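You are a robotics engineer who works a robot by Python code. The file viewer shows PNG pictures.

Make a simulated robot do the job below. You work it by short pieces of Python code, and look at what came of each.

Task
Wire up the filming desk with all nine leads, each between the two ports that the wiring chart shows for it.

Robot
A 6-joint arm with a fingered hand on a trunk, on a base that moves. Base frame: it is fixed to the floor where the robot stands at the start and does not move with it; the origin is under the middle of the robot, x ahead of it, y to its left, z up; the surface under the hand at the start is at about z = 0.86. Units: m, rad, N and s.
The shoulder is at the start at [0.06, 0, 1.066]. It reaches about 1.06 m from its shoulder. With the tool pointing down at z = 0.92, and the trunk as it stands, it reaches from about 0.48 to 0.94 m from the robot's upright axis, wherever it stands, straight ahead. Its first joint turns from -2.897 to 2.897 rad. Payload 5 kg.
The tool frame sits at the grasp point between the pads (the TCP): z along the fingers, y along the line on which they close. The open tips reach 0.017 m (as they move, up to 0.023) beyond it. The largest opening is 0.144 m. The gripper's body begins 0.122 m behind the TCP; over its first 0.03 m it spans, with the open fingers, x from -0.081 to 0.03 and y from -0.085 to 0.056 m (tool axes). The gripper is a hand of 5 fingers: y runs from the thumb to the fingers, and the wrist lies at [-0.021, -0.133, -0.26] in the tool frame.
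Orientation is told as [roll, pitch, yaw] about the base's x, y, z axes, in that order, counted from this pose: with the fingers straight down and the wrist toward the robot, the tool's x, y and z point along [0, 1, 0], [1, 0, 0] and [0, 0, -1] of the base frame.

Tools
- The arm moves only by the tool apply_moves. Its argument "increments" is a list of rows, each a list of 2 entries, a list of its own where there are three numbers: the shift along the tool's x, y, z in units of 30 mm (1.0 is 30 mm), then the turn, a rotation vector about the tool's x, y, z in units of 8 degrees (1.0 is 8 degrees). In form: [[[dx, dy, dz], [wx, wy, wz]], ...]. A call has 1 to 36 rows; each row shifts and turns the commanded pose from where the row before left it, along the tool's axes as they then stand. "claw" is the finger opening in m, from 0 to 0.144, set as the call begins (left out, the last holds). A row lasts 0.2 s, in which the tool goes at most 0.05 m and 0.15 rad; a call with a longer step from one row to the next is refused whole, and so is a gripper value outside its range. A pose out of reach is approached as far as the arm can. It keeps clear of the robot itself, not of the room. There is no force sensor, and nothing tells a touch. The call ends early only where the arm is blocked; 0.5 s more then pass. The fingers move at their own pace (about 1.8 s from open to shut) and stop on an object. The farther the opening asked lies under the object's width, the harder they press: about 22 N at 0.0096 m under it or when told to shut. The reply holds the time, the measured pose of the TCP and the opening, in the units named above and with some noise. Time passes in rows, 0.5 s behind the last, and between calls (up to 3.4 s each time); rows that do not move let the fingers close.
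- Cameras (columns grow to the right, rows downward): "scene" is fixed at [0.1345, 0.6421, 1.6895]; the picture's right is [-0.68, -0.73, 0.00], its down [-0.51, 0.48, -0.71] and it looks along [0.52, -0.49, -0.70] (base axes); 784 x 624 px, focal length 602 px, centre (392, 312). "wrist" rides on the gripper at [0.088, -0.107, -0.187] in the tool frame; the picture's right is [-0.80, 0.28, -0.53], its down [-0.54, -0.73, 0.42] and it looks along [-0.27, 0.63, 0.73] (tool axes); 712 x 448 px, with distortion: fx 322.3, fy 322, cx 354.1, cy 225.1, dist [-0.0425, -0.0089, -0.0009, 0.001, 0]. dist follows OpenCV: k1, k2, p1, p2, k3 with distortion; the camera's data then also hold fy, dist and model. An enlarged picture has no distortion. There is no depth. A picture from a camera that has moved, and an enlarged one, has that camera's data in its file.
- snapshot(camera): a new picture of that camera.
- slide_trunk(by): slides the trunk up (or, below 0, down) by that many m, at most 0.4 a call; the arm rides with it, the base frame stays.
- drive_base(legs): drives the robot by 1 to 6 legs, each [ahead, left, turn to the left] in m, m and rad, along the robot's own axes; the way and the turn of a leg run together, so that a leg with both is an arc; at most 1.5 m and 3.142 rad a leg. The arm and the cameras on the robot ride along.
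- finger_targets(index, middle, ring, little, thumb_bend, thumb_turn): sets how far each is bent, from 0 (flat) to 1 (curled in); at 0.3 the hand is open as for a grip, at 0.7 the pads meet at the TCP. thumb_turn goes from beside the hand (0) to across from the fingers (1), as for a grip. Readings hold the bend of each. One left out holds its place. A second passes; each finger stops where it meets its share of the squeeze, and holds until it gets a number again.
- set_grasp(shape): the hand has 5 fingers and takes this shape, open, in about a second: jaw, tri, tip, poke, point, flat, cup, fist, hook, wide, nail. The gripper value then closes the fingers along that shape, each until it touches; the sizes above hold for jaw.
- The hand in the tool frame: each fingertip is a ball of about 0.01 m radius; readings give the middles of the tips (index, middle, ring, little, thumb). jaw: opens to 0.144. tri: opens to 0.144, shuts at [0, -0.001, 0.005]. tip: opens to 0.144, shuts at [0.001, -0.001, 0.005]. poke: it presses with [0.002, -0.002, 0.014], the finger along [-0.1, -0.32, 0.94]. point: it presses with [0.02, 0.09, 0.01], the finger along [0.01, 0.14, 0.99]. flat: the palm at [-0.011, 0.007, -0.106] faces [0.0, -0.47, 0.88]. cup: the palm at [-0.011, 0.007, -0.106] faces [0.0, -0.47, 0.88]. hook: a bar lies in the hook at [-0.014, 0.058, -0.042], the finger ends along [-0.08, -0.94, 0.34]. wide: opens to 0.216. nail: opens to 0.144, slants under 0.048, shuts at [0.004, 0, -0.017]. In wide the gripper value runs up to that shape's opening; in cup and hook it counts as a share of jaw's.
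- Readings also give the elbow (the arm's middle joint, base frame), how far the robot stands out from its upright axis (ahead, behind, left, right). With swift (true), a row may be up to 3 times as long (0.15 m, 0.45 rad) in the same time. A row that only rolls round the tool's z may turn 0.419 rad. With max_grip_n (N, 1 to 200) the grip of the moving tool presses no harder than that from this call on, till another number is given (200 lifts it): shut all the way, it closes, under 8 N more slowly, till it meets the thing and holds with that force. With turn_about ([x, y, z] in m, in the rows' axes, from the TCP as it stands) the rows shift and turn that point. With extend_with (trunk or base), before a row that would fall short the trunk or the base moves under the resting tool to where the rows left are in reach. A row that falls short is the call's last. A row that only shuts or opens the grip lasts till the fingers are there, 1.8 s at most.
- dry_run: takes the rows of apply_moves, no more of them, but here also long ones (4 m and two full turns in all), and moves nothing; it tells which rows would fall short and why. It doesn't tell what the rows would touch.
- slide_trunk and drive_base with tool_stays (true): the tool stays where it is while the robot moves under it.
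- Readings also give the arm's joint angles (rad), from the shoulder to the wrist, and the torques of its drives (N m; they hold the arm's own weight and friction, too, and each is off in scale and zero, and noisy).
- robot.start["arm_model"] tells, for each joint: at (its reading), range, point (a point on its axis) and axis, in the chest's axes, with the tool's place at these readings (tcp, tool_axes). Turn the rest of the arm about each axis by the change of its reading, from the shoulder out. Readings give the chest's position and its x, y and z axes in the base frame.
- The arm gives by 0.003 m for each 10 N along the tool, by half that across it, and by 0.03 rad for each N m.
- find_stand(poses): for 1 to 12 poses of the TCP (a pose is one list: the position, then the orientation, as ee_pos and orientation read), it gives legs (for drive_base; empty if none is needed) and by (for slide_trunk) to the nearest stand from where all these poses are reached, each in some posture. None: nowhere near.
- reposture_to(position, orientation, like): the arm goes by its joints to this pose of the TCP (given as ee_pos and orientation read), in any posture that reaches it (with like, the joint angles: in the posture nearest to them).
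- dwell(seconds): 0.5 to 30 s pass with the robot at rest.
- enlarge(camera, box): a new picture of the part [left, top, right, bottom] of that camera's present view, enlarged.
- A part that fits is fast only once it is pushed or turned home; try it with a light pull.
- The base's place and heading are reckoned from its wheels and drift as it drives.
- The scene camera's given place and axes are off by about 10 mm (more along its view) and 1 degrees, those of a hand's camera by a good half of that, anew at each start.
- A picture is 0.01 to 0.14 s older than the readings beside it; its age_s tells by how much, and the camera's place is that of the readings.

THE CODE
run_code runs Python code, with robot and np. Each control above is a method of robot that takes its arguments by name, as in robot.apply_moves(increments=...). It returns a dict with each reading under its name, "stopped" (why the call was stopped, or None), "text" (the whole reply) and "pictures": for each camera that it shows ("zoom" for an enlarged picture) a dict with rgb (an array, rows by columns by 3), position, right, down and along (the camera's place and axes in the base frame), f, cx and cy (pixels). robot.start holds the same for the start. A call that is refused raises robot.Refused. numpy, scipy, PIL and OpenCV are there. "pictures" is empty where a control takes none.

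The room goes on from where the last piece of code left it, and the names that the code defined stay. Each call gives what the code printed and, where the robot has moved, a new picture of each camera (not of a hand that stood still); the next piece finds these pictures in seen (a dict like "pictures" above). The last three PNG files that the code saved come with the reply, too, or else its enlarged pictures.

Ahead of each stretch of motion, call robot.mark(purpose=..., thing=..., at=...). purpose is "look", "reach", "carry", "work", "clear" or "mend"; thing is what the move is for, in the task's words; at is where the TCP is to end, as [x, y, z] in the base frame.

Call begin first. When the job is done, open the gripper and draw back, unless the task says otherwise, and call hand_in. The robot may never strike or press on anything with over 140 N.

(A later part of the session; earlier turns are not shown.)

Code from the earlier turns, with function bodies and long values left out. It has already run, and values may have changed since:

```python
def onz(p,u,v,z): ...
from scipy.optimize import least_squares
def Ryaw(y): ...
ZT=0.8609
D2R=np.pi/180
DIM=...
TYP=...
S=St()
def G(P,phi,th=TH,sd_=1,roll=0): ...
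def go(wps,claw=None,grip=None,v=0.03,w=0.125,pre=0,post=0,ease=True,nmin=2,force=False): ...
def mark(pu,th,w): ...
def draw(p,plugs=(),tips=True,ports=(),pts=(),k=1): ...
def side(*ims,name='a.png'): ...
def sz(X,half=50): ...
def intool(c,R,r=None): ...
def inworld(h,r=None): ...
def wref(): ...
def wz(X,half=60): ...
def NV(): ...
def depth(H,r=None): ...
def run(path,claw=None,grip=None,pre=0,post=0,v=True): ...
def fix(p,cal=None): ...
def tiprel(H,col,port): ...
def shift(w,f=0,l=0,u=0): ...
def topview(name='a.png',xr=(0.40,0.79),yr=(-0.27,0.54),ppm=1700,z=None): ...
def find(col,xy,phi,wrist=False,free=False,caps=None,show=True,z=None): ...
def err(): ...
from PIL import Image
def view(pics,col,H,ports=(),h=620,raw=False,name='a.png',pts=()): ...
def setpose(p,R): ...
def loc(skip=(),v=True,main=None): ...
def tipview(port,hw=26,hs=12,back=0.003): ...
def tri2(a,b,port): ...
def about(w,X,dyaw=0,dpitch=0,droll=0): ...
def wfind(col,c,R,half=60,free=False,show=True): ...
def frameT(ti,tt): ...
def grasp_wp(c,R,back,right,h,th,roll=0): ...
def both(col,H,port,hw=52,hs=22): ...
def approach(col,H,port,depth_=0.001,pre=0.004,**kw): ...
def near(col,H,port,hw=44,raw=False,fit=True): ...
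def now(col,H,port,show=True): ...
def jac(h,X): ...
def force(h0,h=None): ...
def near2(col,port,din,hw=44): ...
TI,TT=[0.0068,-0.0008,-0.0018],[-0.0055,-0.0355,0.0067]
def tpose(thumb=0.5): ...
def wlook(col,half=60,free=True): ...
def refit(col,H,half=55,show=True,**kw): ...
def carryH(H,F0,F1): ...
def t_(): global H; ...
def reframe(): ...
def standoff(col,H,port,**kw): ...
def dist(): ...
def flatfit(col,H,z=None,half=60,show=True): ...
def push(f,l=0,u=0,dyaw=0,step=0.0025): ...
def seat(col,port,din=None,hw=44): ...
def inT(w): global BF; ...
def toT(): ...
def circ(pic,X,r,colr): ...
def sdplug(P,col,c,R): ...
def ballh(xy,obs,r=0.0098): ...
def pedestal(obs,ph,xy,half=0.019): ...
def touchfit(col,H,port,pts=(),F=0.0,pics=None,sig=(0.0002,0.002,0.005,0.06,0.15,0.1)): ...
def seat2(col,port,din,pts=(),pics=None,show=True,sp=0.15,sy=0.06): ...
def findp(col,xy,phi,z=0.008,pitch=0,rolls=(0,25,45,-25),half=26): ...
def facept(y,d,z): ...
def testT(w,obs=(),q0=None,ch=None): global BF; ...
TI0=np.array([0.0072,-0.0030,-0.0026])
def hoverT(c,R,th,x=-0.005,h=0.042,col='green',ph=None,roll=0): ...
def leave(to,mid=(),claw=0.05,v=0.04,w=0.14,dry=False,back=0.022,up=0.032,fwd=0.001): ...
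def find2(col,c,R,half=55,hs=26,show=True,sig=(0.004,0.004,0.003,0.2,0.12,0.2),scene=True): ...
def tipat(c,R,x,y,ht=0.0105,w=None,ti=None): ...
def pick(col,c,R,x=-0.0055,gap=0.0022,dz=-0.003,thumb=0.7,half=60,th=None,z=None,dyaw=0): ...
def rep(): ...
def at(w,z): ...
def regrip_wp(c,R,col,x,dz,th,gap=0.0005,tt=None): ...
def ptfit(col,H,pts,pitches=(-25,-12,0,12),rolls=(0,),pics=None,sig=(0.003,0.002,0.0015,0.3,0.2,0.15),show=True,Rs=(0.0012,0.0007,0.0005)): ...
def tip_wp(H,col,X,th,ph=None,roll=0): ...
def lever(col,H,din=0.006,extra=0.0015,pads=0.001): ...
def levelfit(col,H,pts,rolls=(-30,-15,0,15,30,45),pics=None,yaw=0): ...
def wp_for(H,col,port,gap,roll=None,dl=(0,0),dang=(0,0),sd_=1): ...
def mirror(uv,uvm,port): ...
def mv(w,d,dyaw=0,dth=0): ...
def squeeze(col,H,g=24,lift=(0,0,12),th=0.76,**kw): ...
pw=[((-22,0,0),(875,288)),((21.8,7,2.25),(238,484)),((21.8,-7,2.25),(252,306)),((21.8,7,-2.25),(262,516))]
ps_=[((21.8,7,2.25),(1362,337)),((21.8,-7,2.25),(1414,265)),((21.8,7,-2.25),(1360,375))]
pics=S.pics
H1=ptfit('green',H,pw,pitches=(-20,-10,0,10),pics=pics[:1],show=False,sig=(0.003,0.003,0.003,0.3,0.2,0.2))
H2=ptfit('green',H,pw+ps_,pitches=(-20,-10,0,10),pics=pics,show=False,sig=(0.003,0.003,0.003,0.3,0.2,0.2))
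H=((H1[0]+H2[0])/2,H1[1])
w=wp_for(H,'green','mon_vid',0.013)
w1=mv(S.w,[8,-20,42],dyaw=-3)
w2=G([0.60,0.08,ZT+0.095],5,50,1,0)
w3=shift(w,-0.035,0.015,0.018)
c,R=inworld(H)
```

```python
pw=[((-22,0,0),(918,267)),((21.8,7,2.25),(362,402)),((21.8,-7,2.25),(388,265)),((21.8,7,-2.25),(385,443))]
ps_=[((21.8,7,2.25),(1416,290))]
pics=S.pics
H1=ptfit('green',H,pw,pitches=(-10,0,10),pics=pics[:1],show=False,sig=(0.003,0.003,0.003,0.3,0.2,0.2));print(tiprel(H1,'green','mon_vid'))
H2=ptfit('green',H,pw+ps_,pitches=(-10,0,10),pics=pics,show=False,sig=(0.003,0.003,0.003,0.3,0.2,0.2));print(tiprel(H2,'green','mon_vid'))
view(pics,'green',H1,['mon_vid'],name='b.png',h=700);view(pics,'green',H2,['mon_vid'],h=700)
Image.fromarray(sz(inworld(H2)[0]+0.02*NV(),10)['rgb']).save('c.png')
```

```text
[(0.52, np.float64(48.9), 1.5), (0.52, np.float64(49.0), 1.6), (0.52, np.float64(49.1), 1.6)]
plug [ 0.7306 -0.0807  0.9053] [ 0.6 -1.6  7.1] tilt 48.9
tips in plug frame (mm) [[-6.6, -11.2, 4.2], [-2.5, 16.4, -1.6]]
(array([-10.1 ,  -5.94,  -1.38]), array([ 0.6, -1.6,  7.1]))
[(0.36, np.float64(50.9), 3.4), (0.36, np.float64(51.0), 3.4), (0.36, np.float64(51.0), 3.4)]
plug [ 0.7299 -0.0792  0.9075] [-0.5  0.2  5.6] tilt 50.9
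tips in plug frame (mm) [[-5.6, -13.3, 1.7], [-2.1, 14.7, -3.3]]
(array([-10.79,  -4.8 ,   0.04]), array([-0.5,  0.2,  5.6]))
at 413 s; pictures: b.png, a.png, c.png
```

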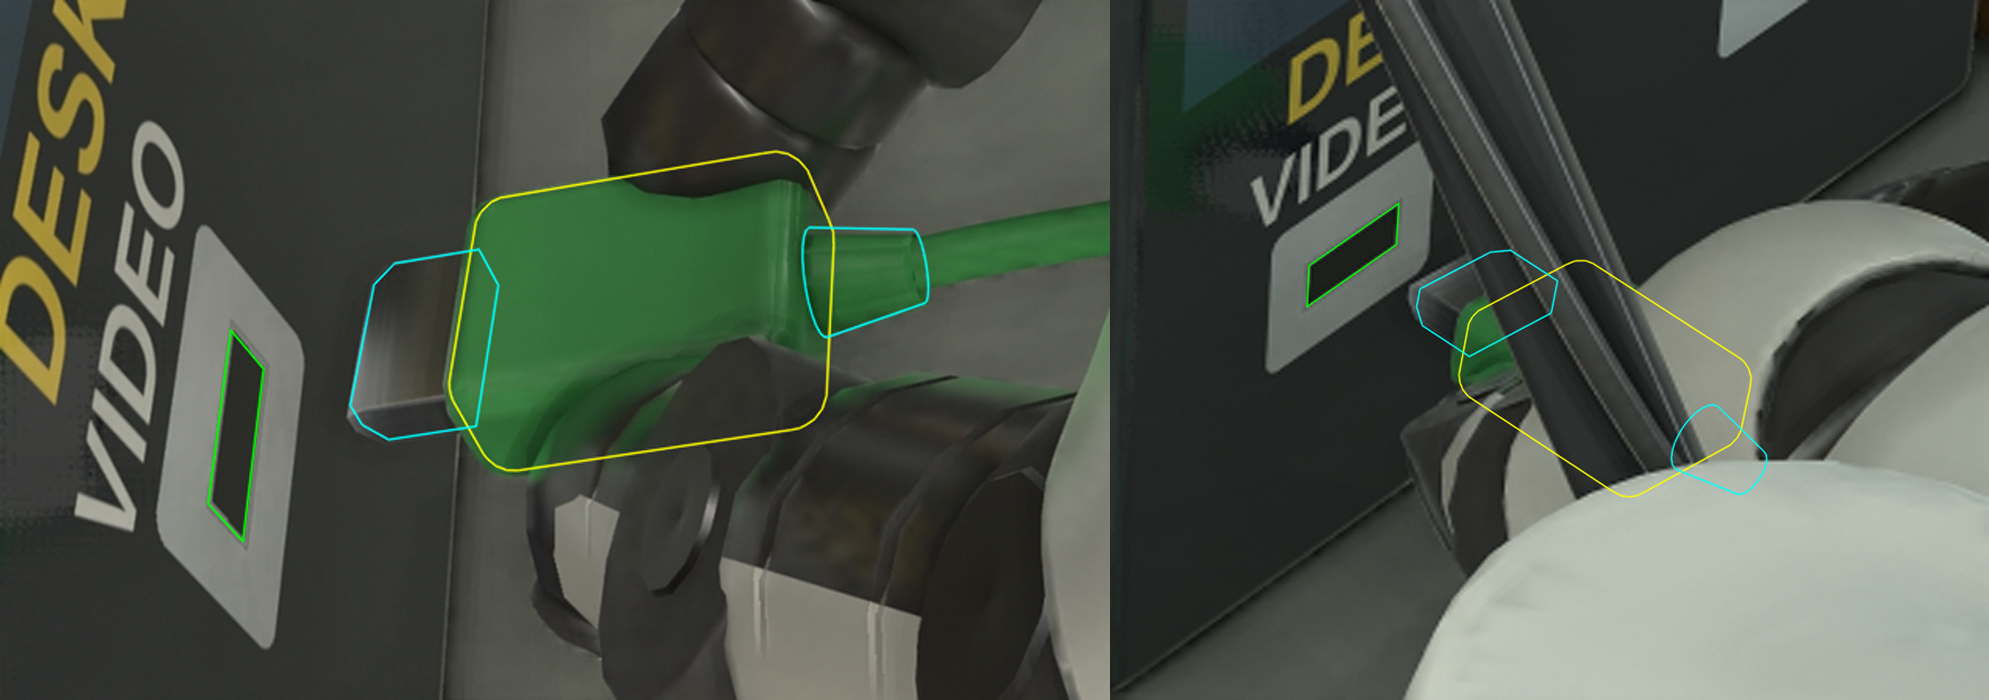

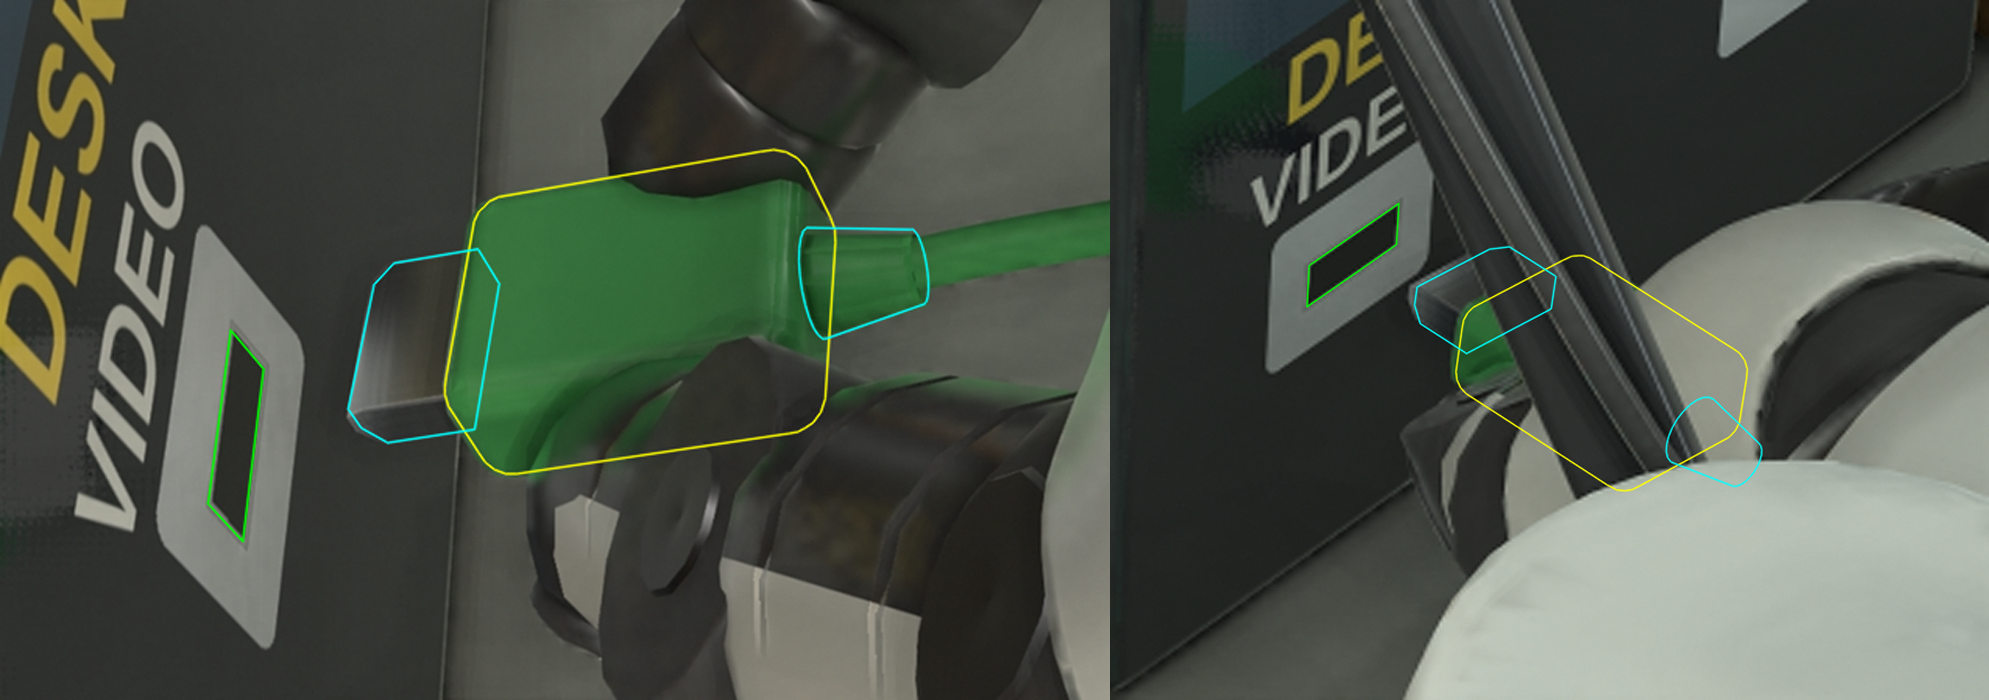

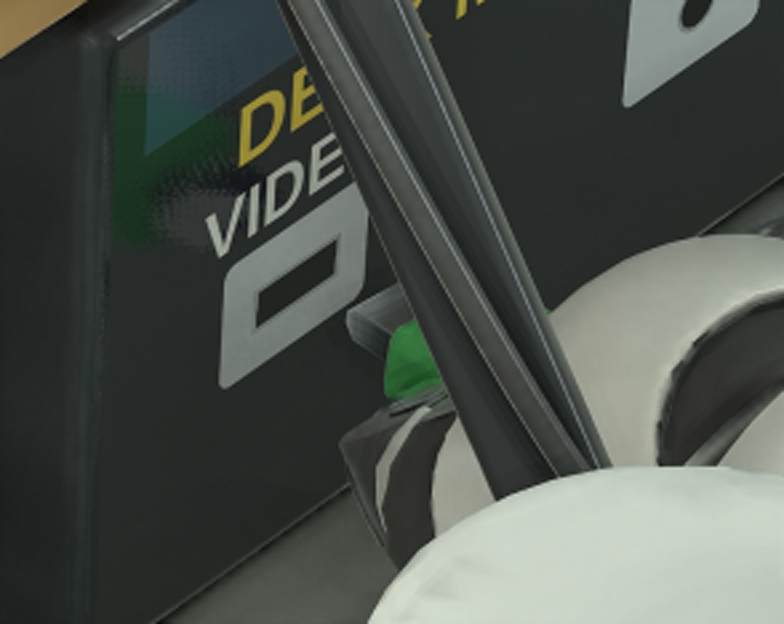

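```python
def alongray(H,d):
    "the fit moved toward the wrist camera by d"
    c,R=inworld(H);o=fix(wref())['position'];v=(o-c)/np.linalg.norm(o-c);return intool(c+d*v,R)
H=alongray(H2,0.0008);depth(H);print(tiprel(H,'green','mon_vid'))
mark('work','green lead',wp_for(H,'green','mon_vid',-0.009))
r=approach('green',H,'mon_vid',0.0012);h1=S.last;near('green',H,'mon_vid')
```

```text
tips in plug frame (mm) [[-5.4, -13.7, 1.1], [-1.8, 14.2, -3.9]]
(array([-11.03,  -4.36,   0.66]), array([-0.5,  0.2,  5.6]))
rows 4 clear rack/shelf/chart/table [0.014 0.048 0.061 0.021] [(3, 1), (3, 18), (3, 18), (1, 14)] lim 0.47 q6 0.99 dq 0.10 err 0.0000 [ 0.06  0.13  1.8  -1.55  1.    2.52]
t 413.8 err mm [ 2.5 -2.   0.7] mrad [ 1. -6. -1.] w 0.0148 tq [-1.64, -20.65, 0.8, -18.51, -2.86, -0.59, -0.35]
rigid tip F,L,U [0.6  0.54 1.49] [ 2.6 -0.1  0.2] lag [ 0.9 -1.4  1.3] [0.0087, 0.0155, 0.0052] [0.0037, -0.0126, 0.0039]
at 414 s; pictures: scene, wrist, a.png
```

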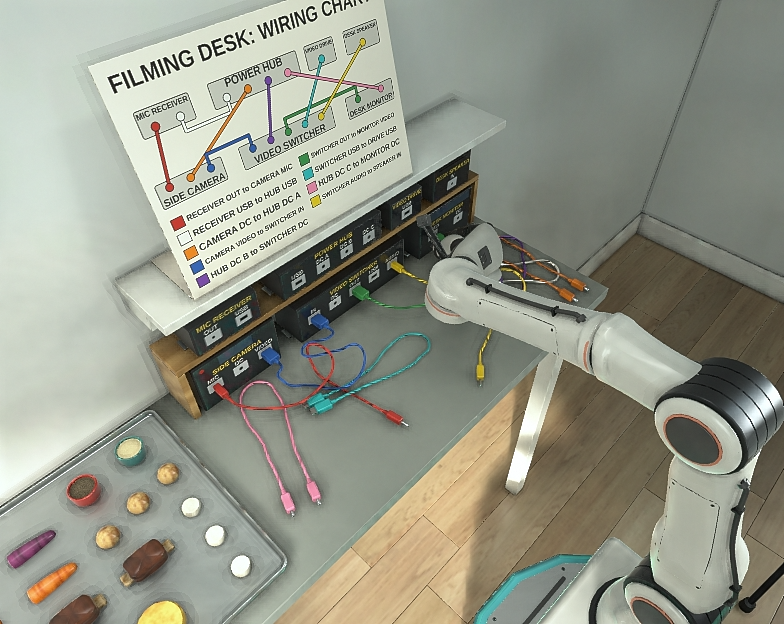

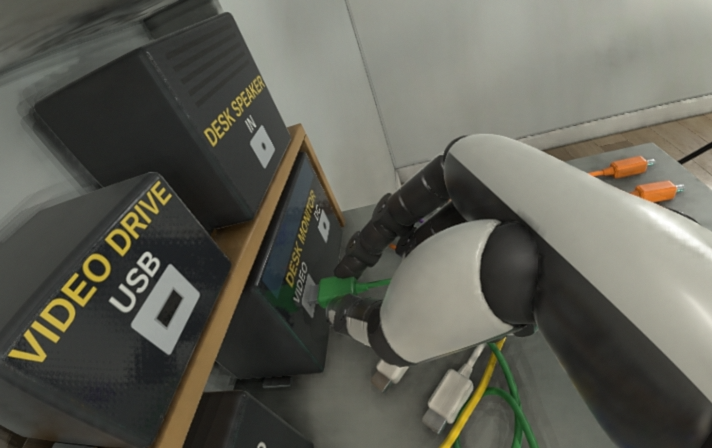

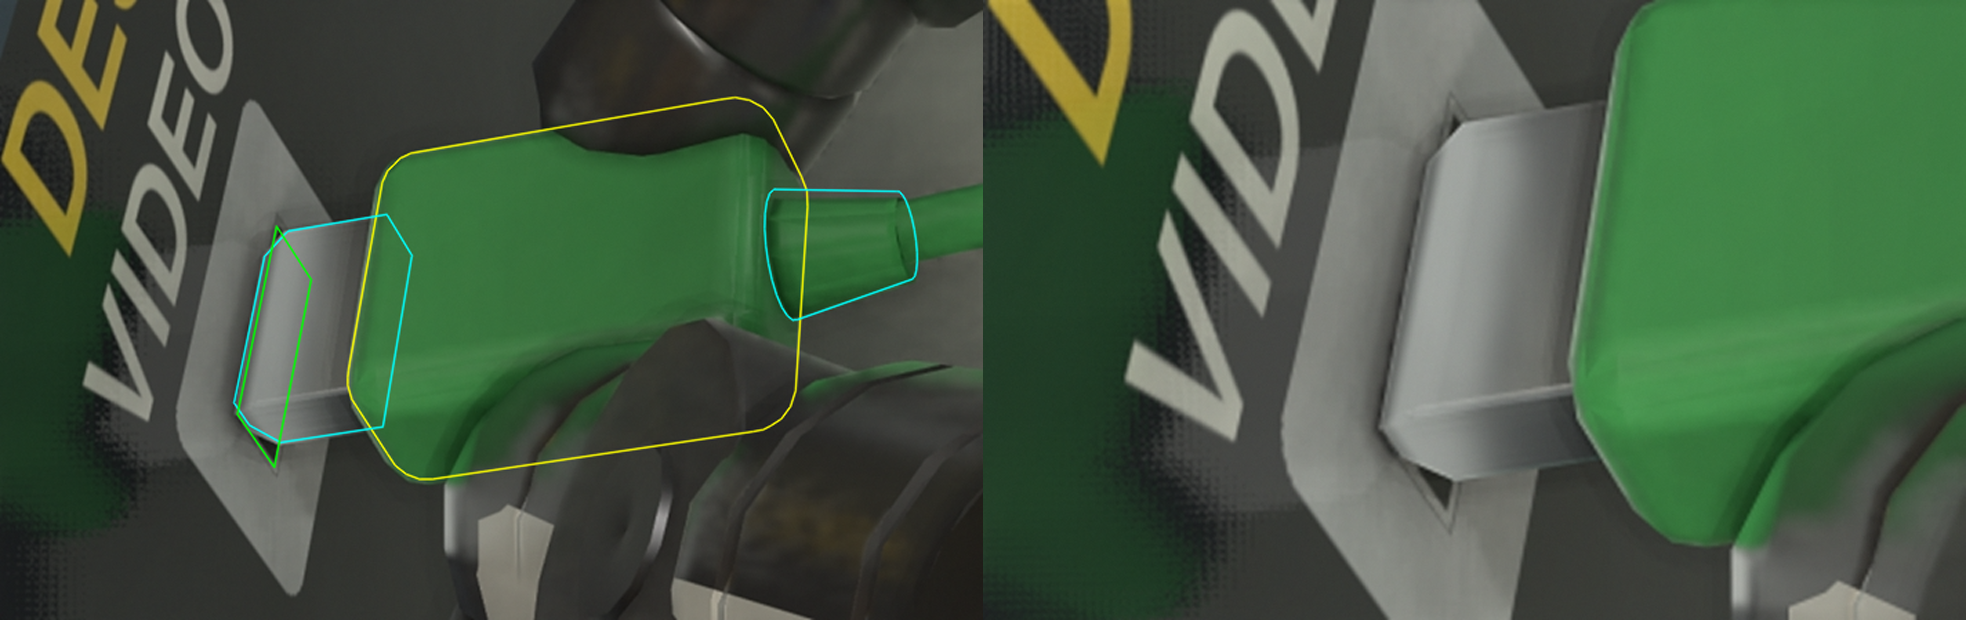

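```python
path=[shift(S.w,0.0003,0,-0.0011)];run_=None
w0=S.w.copy();path=[shift(w0,0.0005,-0.0002,-0.0012),shift(w0,0.003,0,-0.0013),shift(w0,0.0055,0.0003,-0.0013),shift(w0,0.008,0.0006,-0.0013),shift(w0,0.010,0.0006,-0.0013)]
r=run(path);print(force(h1),r['fingertips'][0],r['fingertips'][4]);Hs=seat('green','mon_vid')
```

```text
t 415.2 err mm [-2.9 -2.9 -0.6] mrad [ 0. -5. -4.] w 0.0148 tq [-3.02, -20.14, 0.16, -20.48, -3.39, -2.46, -0.22]
(array([ 9.9, -0.9, -0.2]), array([ 0.5, -0.7, -0.6,  0.2,  0.1, -0.1,  0. ])) [0.0075, 0.0172, 0.0061] [0.0009, -0.0117, 0.0029]
in by 4.9 of 9.3 L,U [ 0.02 -0.02] yaw 1.2 pitch -0.0 score 0.51 lag [-2.9 -2.9  0.1]
tips in plug frame (mm) [[-4.3, -15.4, -1.4], [-2.3, 13.9, -6.5]]
at 415 s; pictures: scene, wrist, a.png
```

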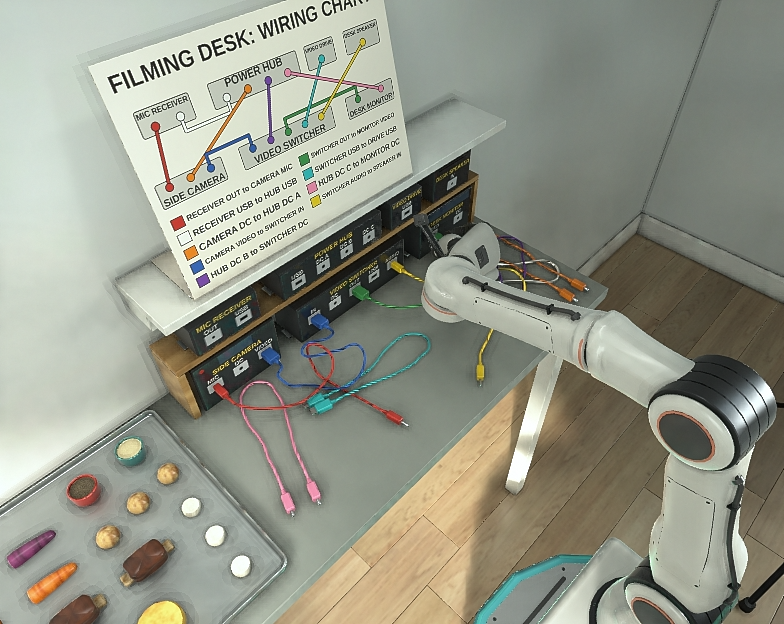

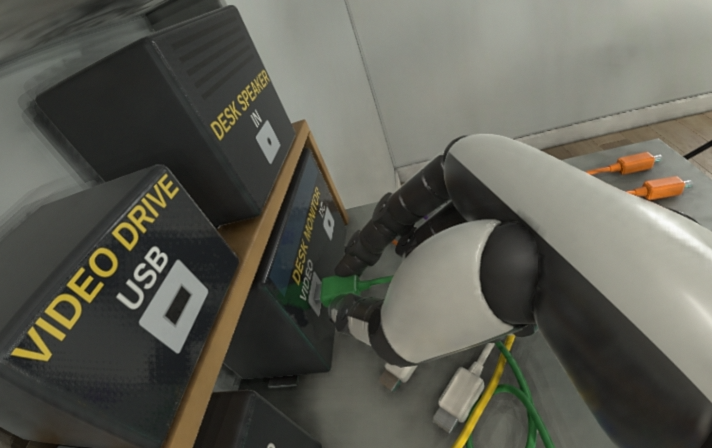

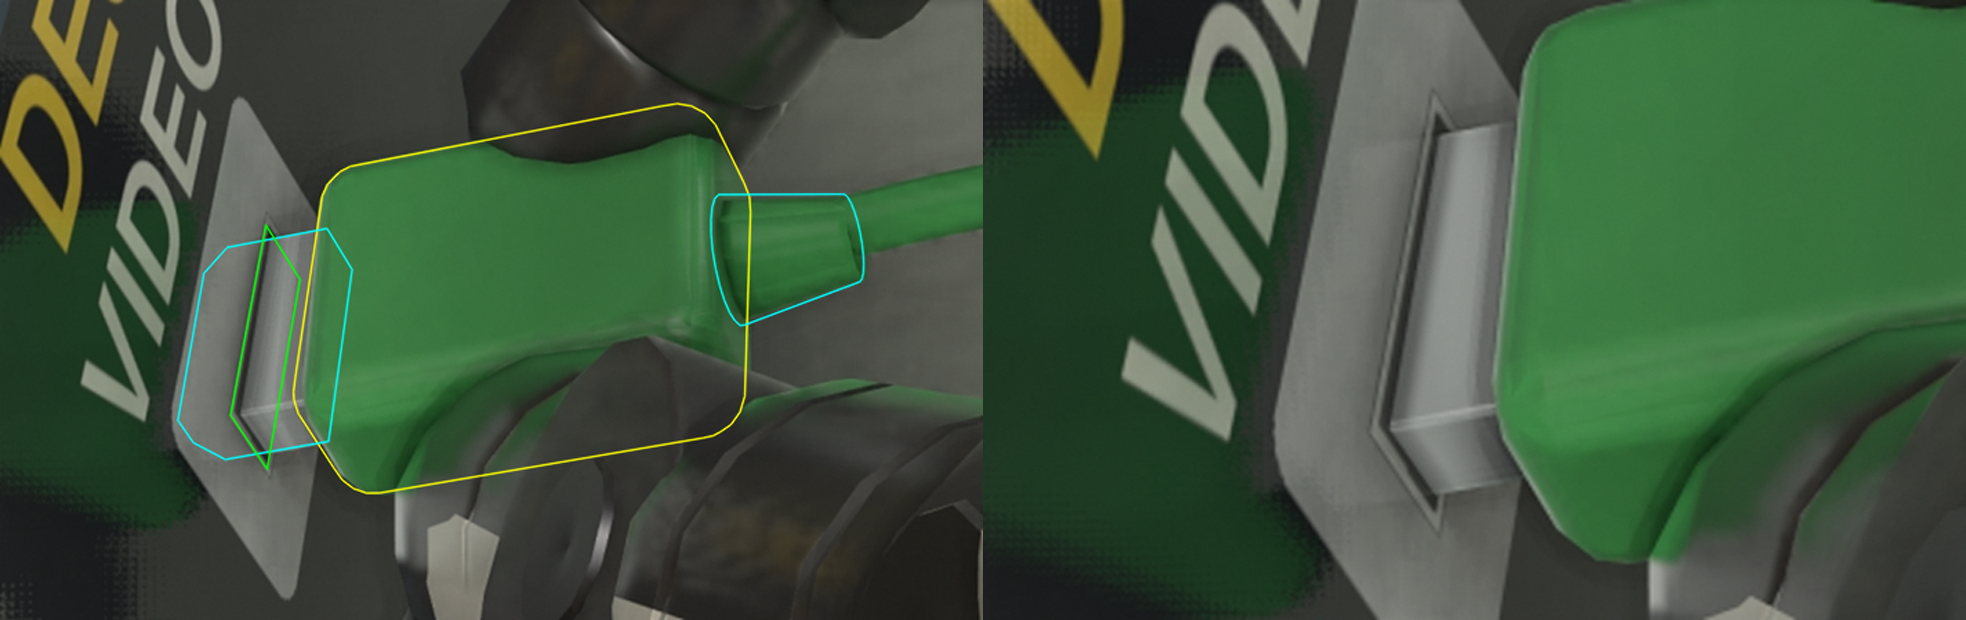

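```python
r=push(0.007,l=0.0008,u=0.0,dyaw=-0.5);print(r['fingertips'][0],r['fingertips'][4]);Hs=seat('green','mon_vid')
```

```text
t 416.1 err mm [-2.5 -1.5 -0.2] mrad [ 7. -3. -4.] w 0.0148 tq [-3.9, -19.89, 0.38, -20.83, -3.82, -3.01, -0.16]
force F,L,U [13.  -1.2  0.1] [ 0.1 -0.6 -0.4  0.8 -0.1 -0.1 -0. ]
[0.008, 0.0183, 0.0064] [-0.0002, -0.0105, 0.0032]
in by 9.0 of 9.3 L,U [-0.42  0.11] yaw 0.5 pitch -0.1 score 0.49 lag [-3.7 -2.5  1.3]
tips in plug frame (mm) [[-2.0, -15.4, -0.3], [-1.1, 14.1, -6.4]]
at 416 s; pictures: scene, wrist, a.png
```

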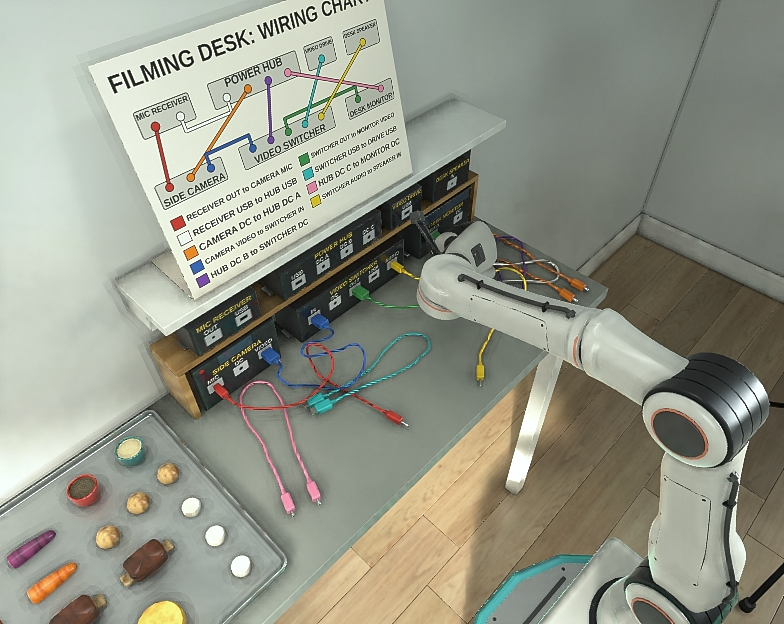

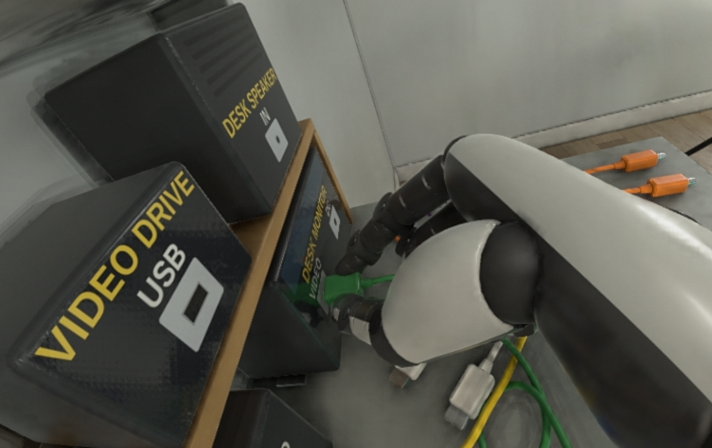

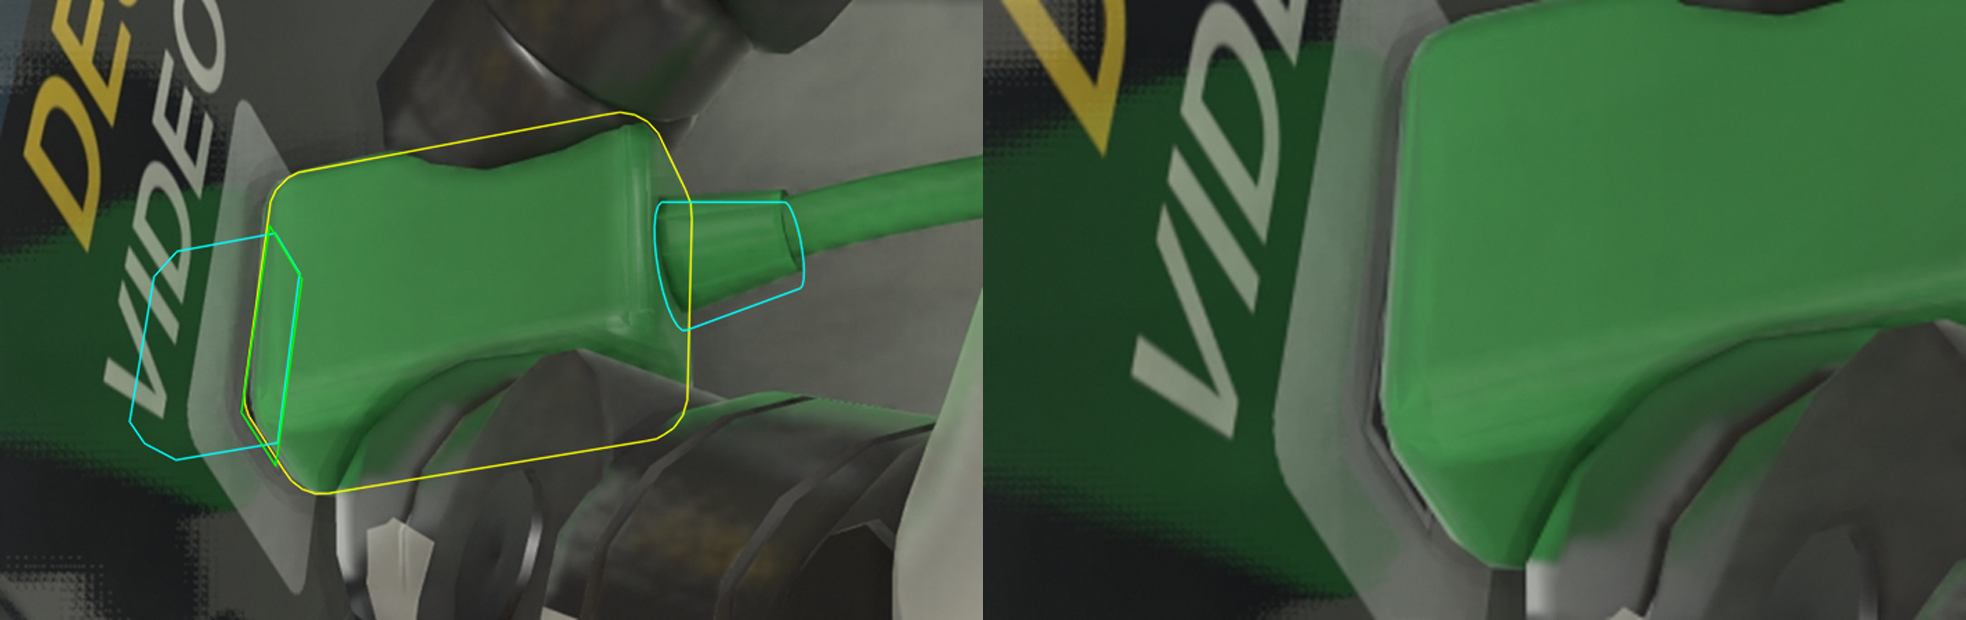

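```python
r=push(0.002,l=0.001,u=-0.0003);print(r['fingertips'][0],r['fingertips'][4]);Hs=seat('green','mon_vid')
```

```text
t 416.6 err mm [-4.3 -2.9 -0.6] mrad [ 7. -3. -5.] w 0.0147 tq [-4.48, -19.72, 0.65, -22.19, -3.89, -3.4, -0.24]
force F,L,U [14.8 -0.9  0.5] [ 0.2 -0.3 -0.2  0.1 -0.  -0.  -0.1]
[0.008, 0.0183, 0.0064] [-0.0002, -0.0105, 0.0032]
in by 9.2 of 9.3 L,U [-0.45  0.11] yaw -0.2 pitch -0.2 score 0.47 lag [-4.8 -3.   1.2]
tips in plug frame (mm) [[-1.1, -15.1, -0.6], [-0.5, 14.3, -6.7]]
at 417 s; pictures: scene, wrist, a.png
```

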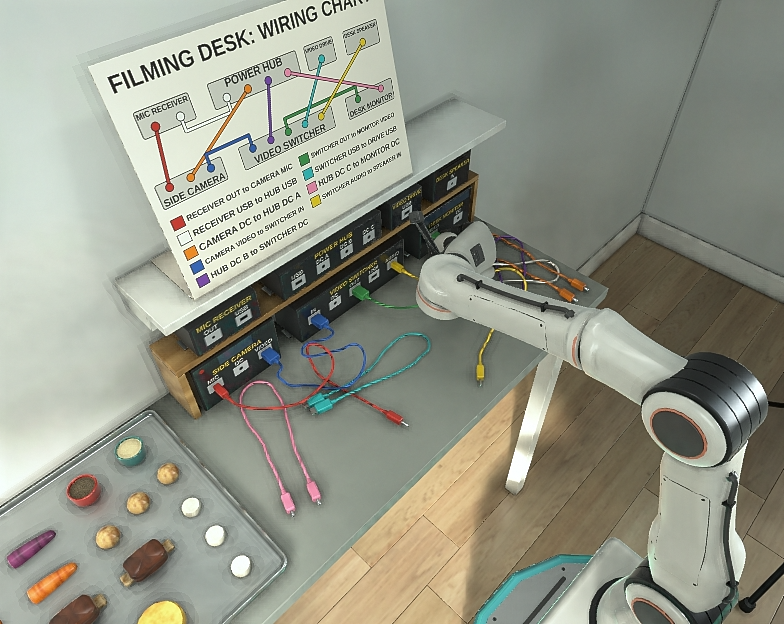

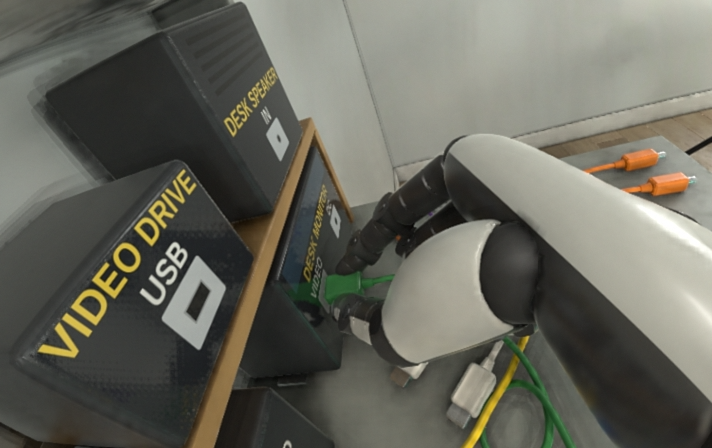

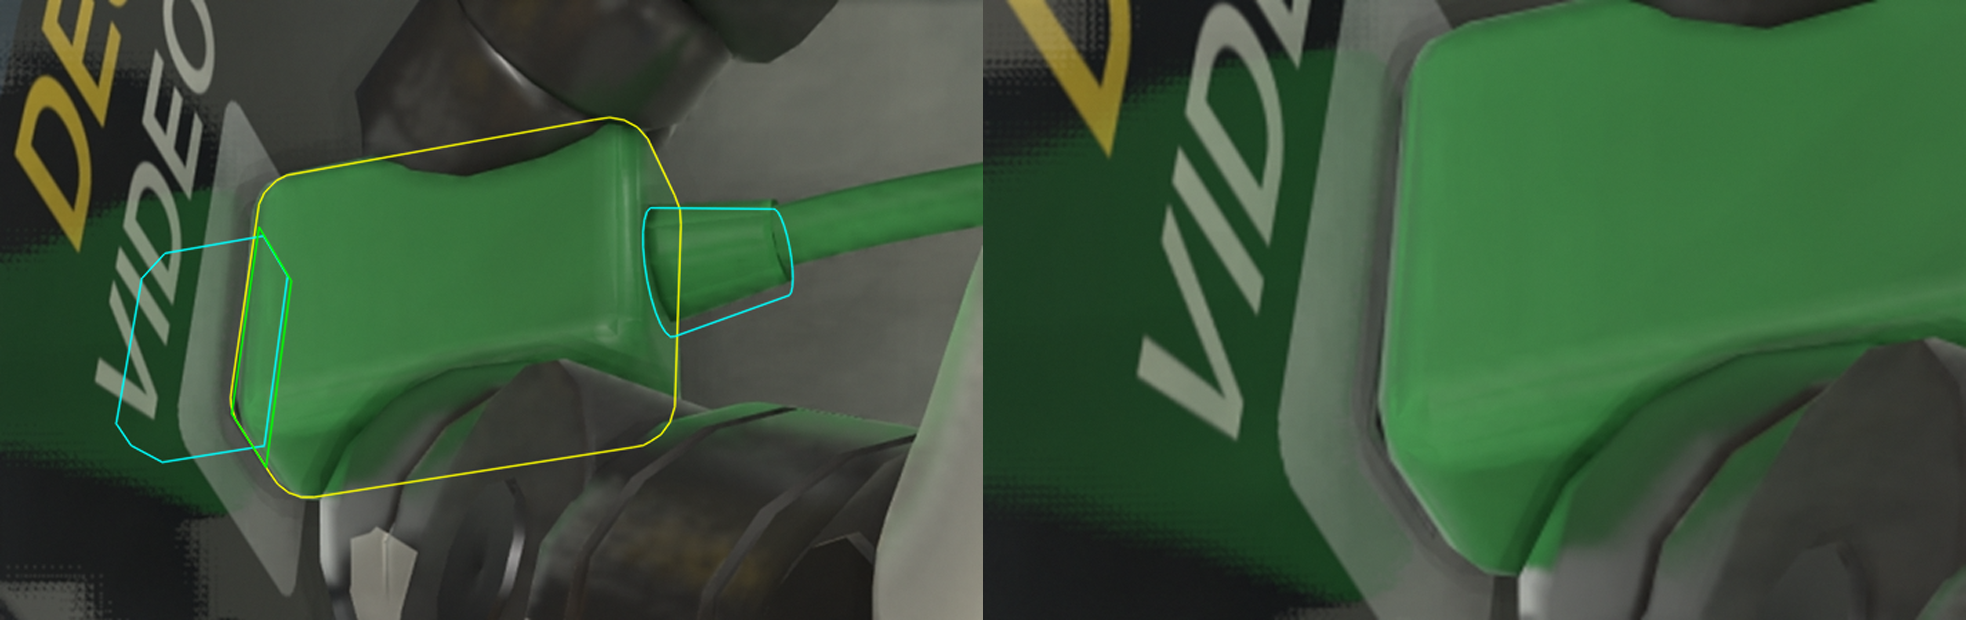

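```python
r=push(-0.012,step=0.006);print(r['fingertips'][0],r['fingertips'][4]);Hs=seat('green','mon_vid');topview('b.png')
```

```text
t 417.4 err mm [ 5.1 -1.3 -1. ] mrad [ 1. -4.  6.] w 0.0146 tq [0.43, -22.77, 0.88, -17.35, -2.58, 0.2, -0.33]
force F,L,U [-4.8 -0.2  0.7] [ 0.7 -1.1  0.1  0.4  0.1 -0.2  0. ]
[0.0091, 0.0177, 0.0057] [0.0028, -0.0113, 0.0033]
in by 9.3 of 9.3 L,U [-0.37  0.06] yaw -1.7 pitch -0.1 score 0.49 lag [ 5.  -2.   0.4]
tips in plug frame (mm) [[-2.6, -14.3, 0.0], [-1.3, 15.0, -5.2]]
at 417 s; pictures: scene, wrist, a.png, b.png
```

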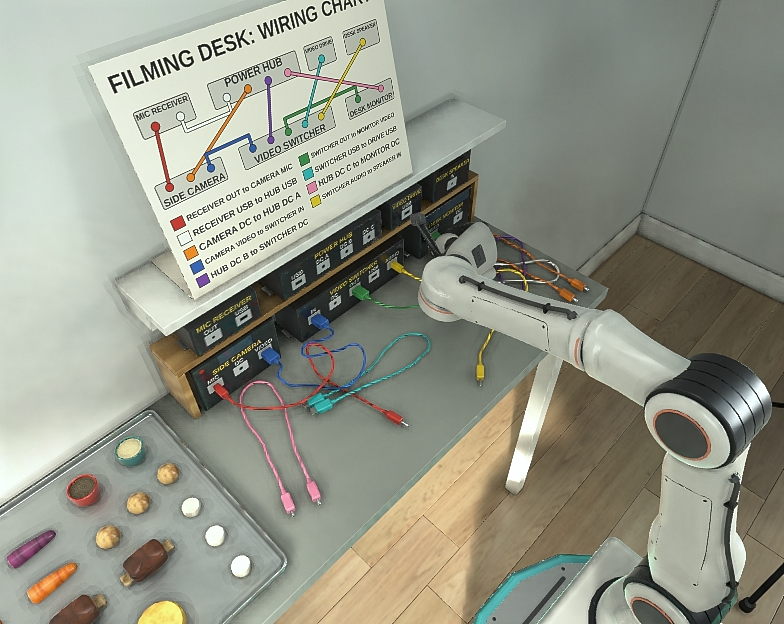

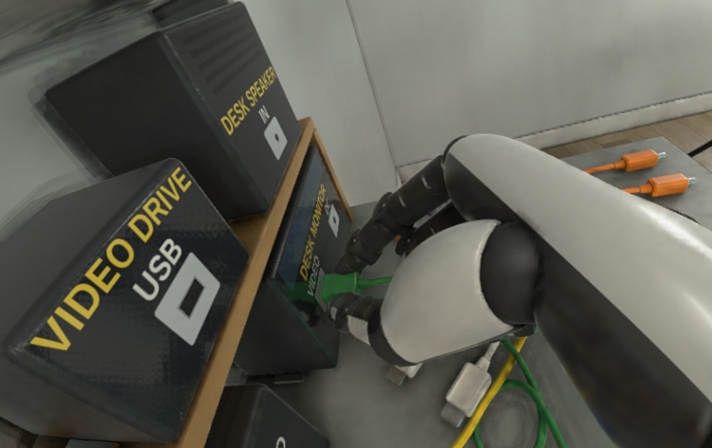

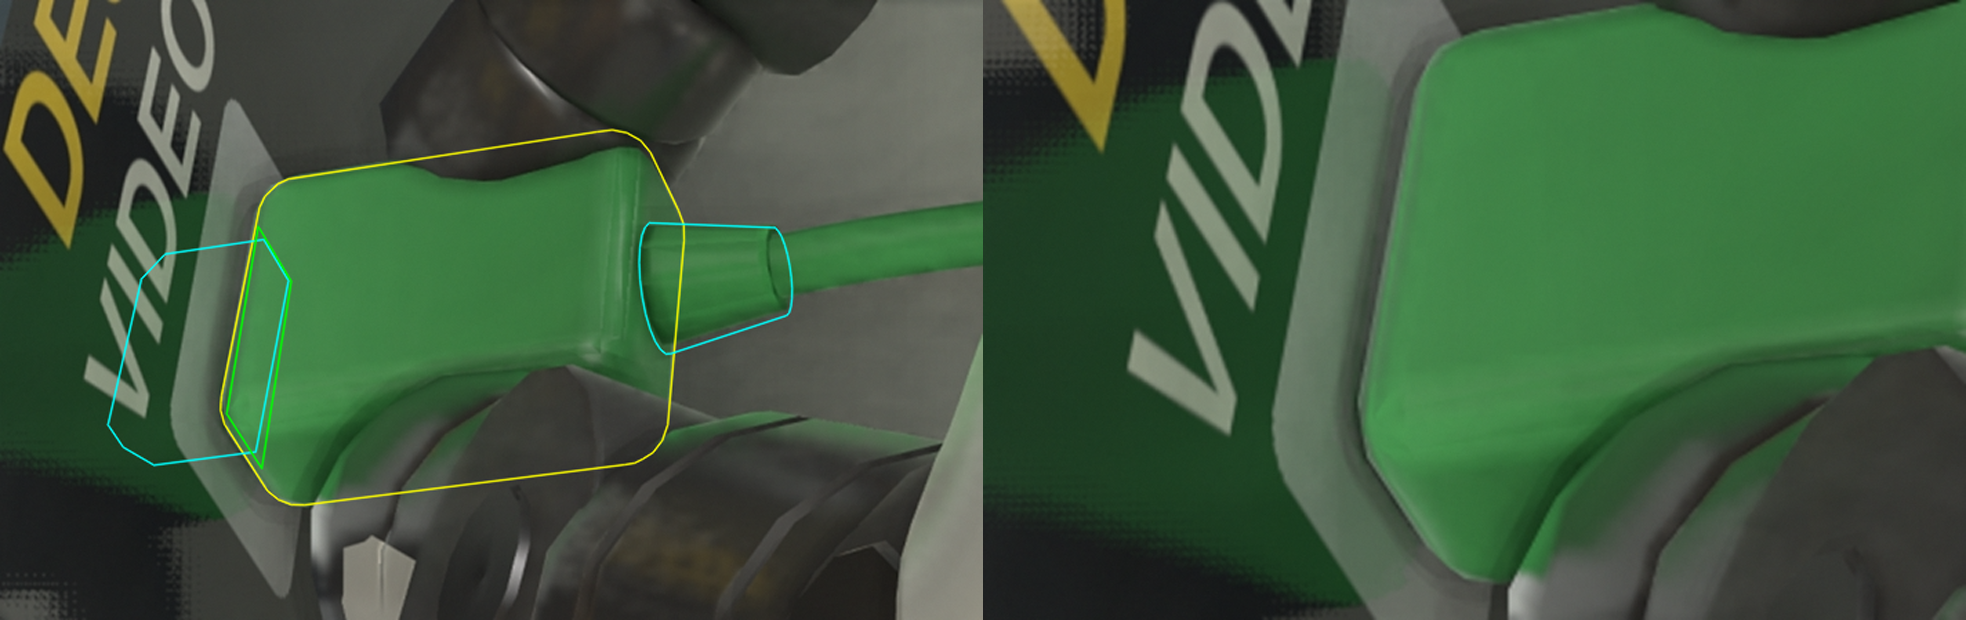

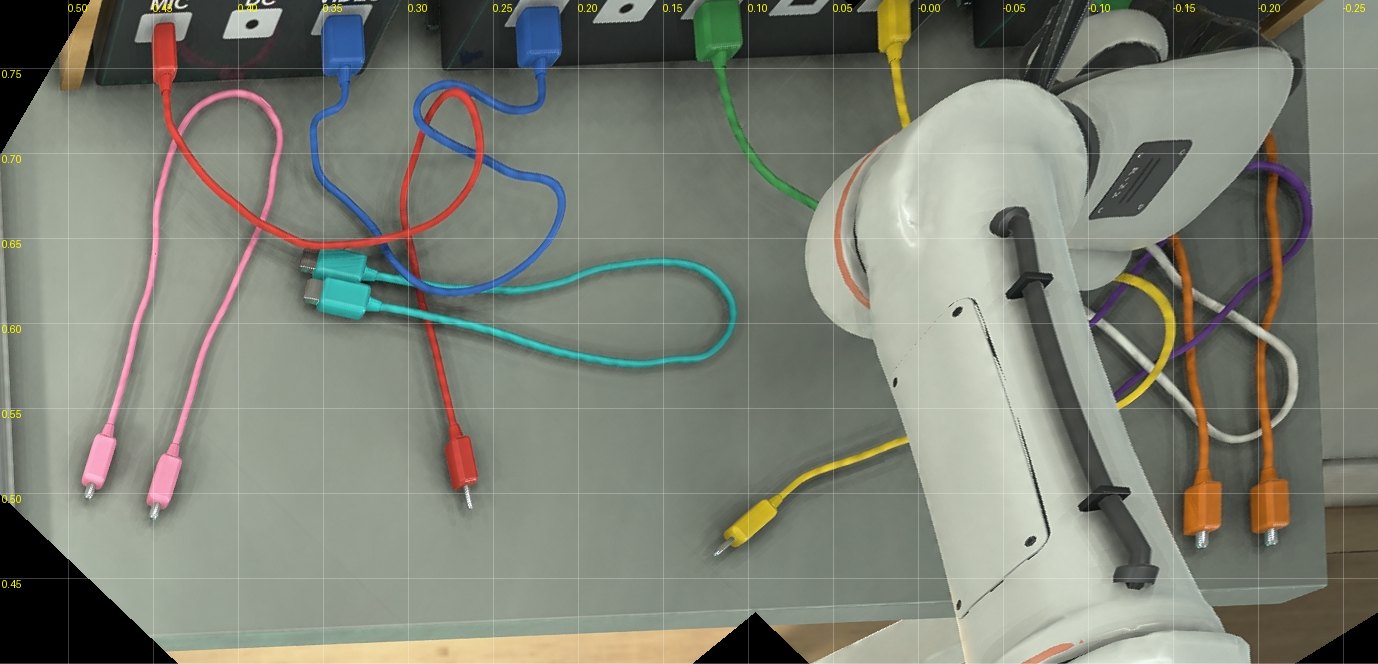

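```python
cT2,RT2=find('teal',(0.616,0.338),85,show=False,caps=[]);i2=S.ims[0]
cT1,RT1=find('teal',(0.635,0.340),85,show=False,caps=[]);i1=S.ims[0]
cR1,RR1=find('red',(0.52,0.27),189,show=False,caps=[]);i3=S.ims[0]
p=sz((cT1+cT2)/2,34);Image.fromarray(draw(p,[('teal',cT1,RT1),('teal',cT2,RT2)],tips=False)).save('b.png');side(i2,i1,i3)
print(TI,TT,TI0)
w0=S.w.copy();S.w[3]=0
for th in(25,32,40):
    w=hoverT(cT2,RT2,th,col='teal',h=0.0105);testT(w,[(('teal'),cT1,RT1)])
S.w=w0
```

```text
teal [0.6267 0.3379 0.8673] [46.9 -0.1 -0.1] d 0.120
teal [0.6267 0.3378 0.8673] [46.9 -0.2 -0.1] d 0.120
red [0.5176 0.2691 0.8675] [-168.6    0.     0. ] d 0.232
[0.0068, -0.0008, -0.0018] [-0.0055, -0.0355, 0.0067] [ 0.0072 -0.003  -0.0026]
[47. 25.  1.  0.] clear [0.079 0.058 0.066 0.008] [ 3 18 18  2] q [-0.31  0.07  1.62 -0.62  1.28  1.19] e 0.000 obs [-0.0025]
[47. 32.  1.  0.] clear [0.081 0.08  0.087 0.005] [ 3 18 18 11] q [-0.28  0.    1.74 -0.5   1.09  1.25] e 0.000 obs [-0.0025]
[47. 40.  1.  0.] clear [ 0.083  0.104  0.111 -0.005] [ 3 18 18 11] q [-0.24 -0.07  1.87 -0.35  0.87  1.28] e 0.000 obs [-0.0024]
at 417 s; pictures: b.png, a.png
```

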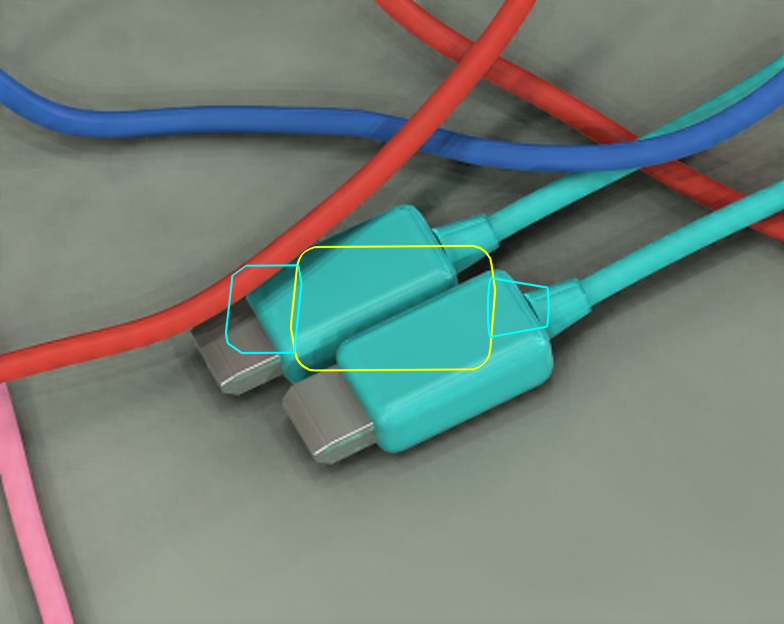

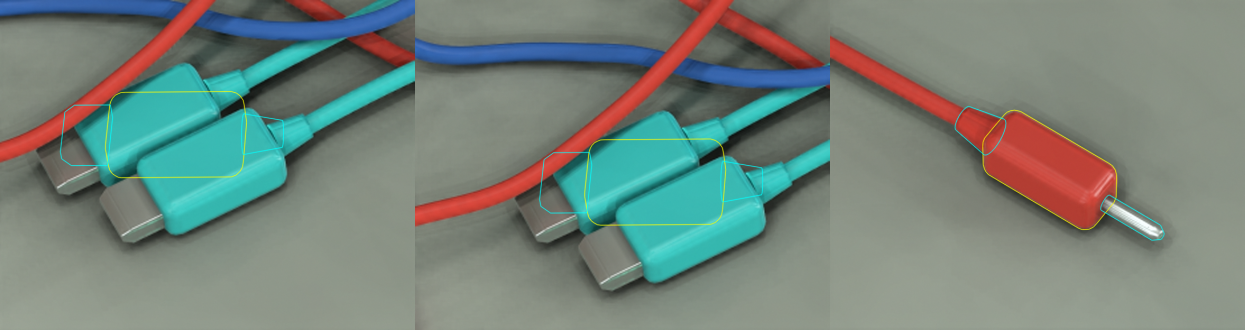

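```python
def ptpose(p,col,pts,z=None,ph0=0):
    "flat-lying plug from hand-picked points in the picture p"
    q=fix(p);z=ZT+(DIM[TYP[col]][2]/2 if z is None else z)
    A=np.array([X for X,_ in pts])/1000;B=np.array([onz(q,*uv,z+X[2]/1000) for X,uv in pts])
    so=least_squares(lambda x:((A@Ryaw(x[2]).T+np.r_[x[:2],z])-B)[:,:2].ravel()*1000,np.r_[B.mean(0)[:2],ph0*D2R]);x=so.x
    print(col,x[:2],round(x[2]/D2R,1),'res',so.fun.round(1));return np.r_[x[:2],z],Ryaw(x[2])
cT2,RT2=ptpose(p,'teal',[((21.8,6,2.25),(327,452)),((21.8,-6,2.25),(295,387)),((-22,0,0),(586,290))],ph0=85)
cT1,RT1=ptpose(p,'teal',[((21.8,6,2.25),(237,385)),((-22,0,0),(493,226))],ph0=85)
Image.fromarray(draw(p,[('teal',cT1,RT1),('teal',cT2,RT2)],tips=False)).save('b.png');print((cT1-cT2)@RT2*1000)
w0=S.w.copy();S.w[3]=0
for th in(22,27,32):
    w=hoverT(cT2,RT2,th,col='teal',h=0.0105);testT(w,[(('teal'),cT1,RT1)])
S.w=w0
```

```text
teal [0.6142 0.3376] 78.6 res [ 0.1 -0.7  0.   0.5 -0.1  0.2]
teal [0.6322 0.3402] 79.2 res [-0.  -0.3  0.   0.3]
[  6.1323 -17.0391   0.    ]
[79. 22.  1.  0.] clear [0.046 0.076 0.083 0.008] [ 4 18 18  2] q [-0.22  0.13  1.54 -0.36  1.24  0.47] e 0.000 obs [-0.0111]
[79. 27.  1.  0.] clear [0.047 0.081 0.088 0.008] [ 4 18 18  2] q [-0.18  0.1   1.6  -0.23  1.17  0.43] e 0.000 obs [-0.011]
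[79. 32.  1.  0.] clear [0.049 0.086 0.093 0.005] [ 4 18 18 11] q [-0.14  0.08  1.65 -0.09  1.11  0.38] e 0.000 obs [-0.011]
at 417 s; pictures: b.png
```

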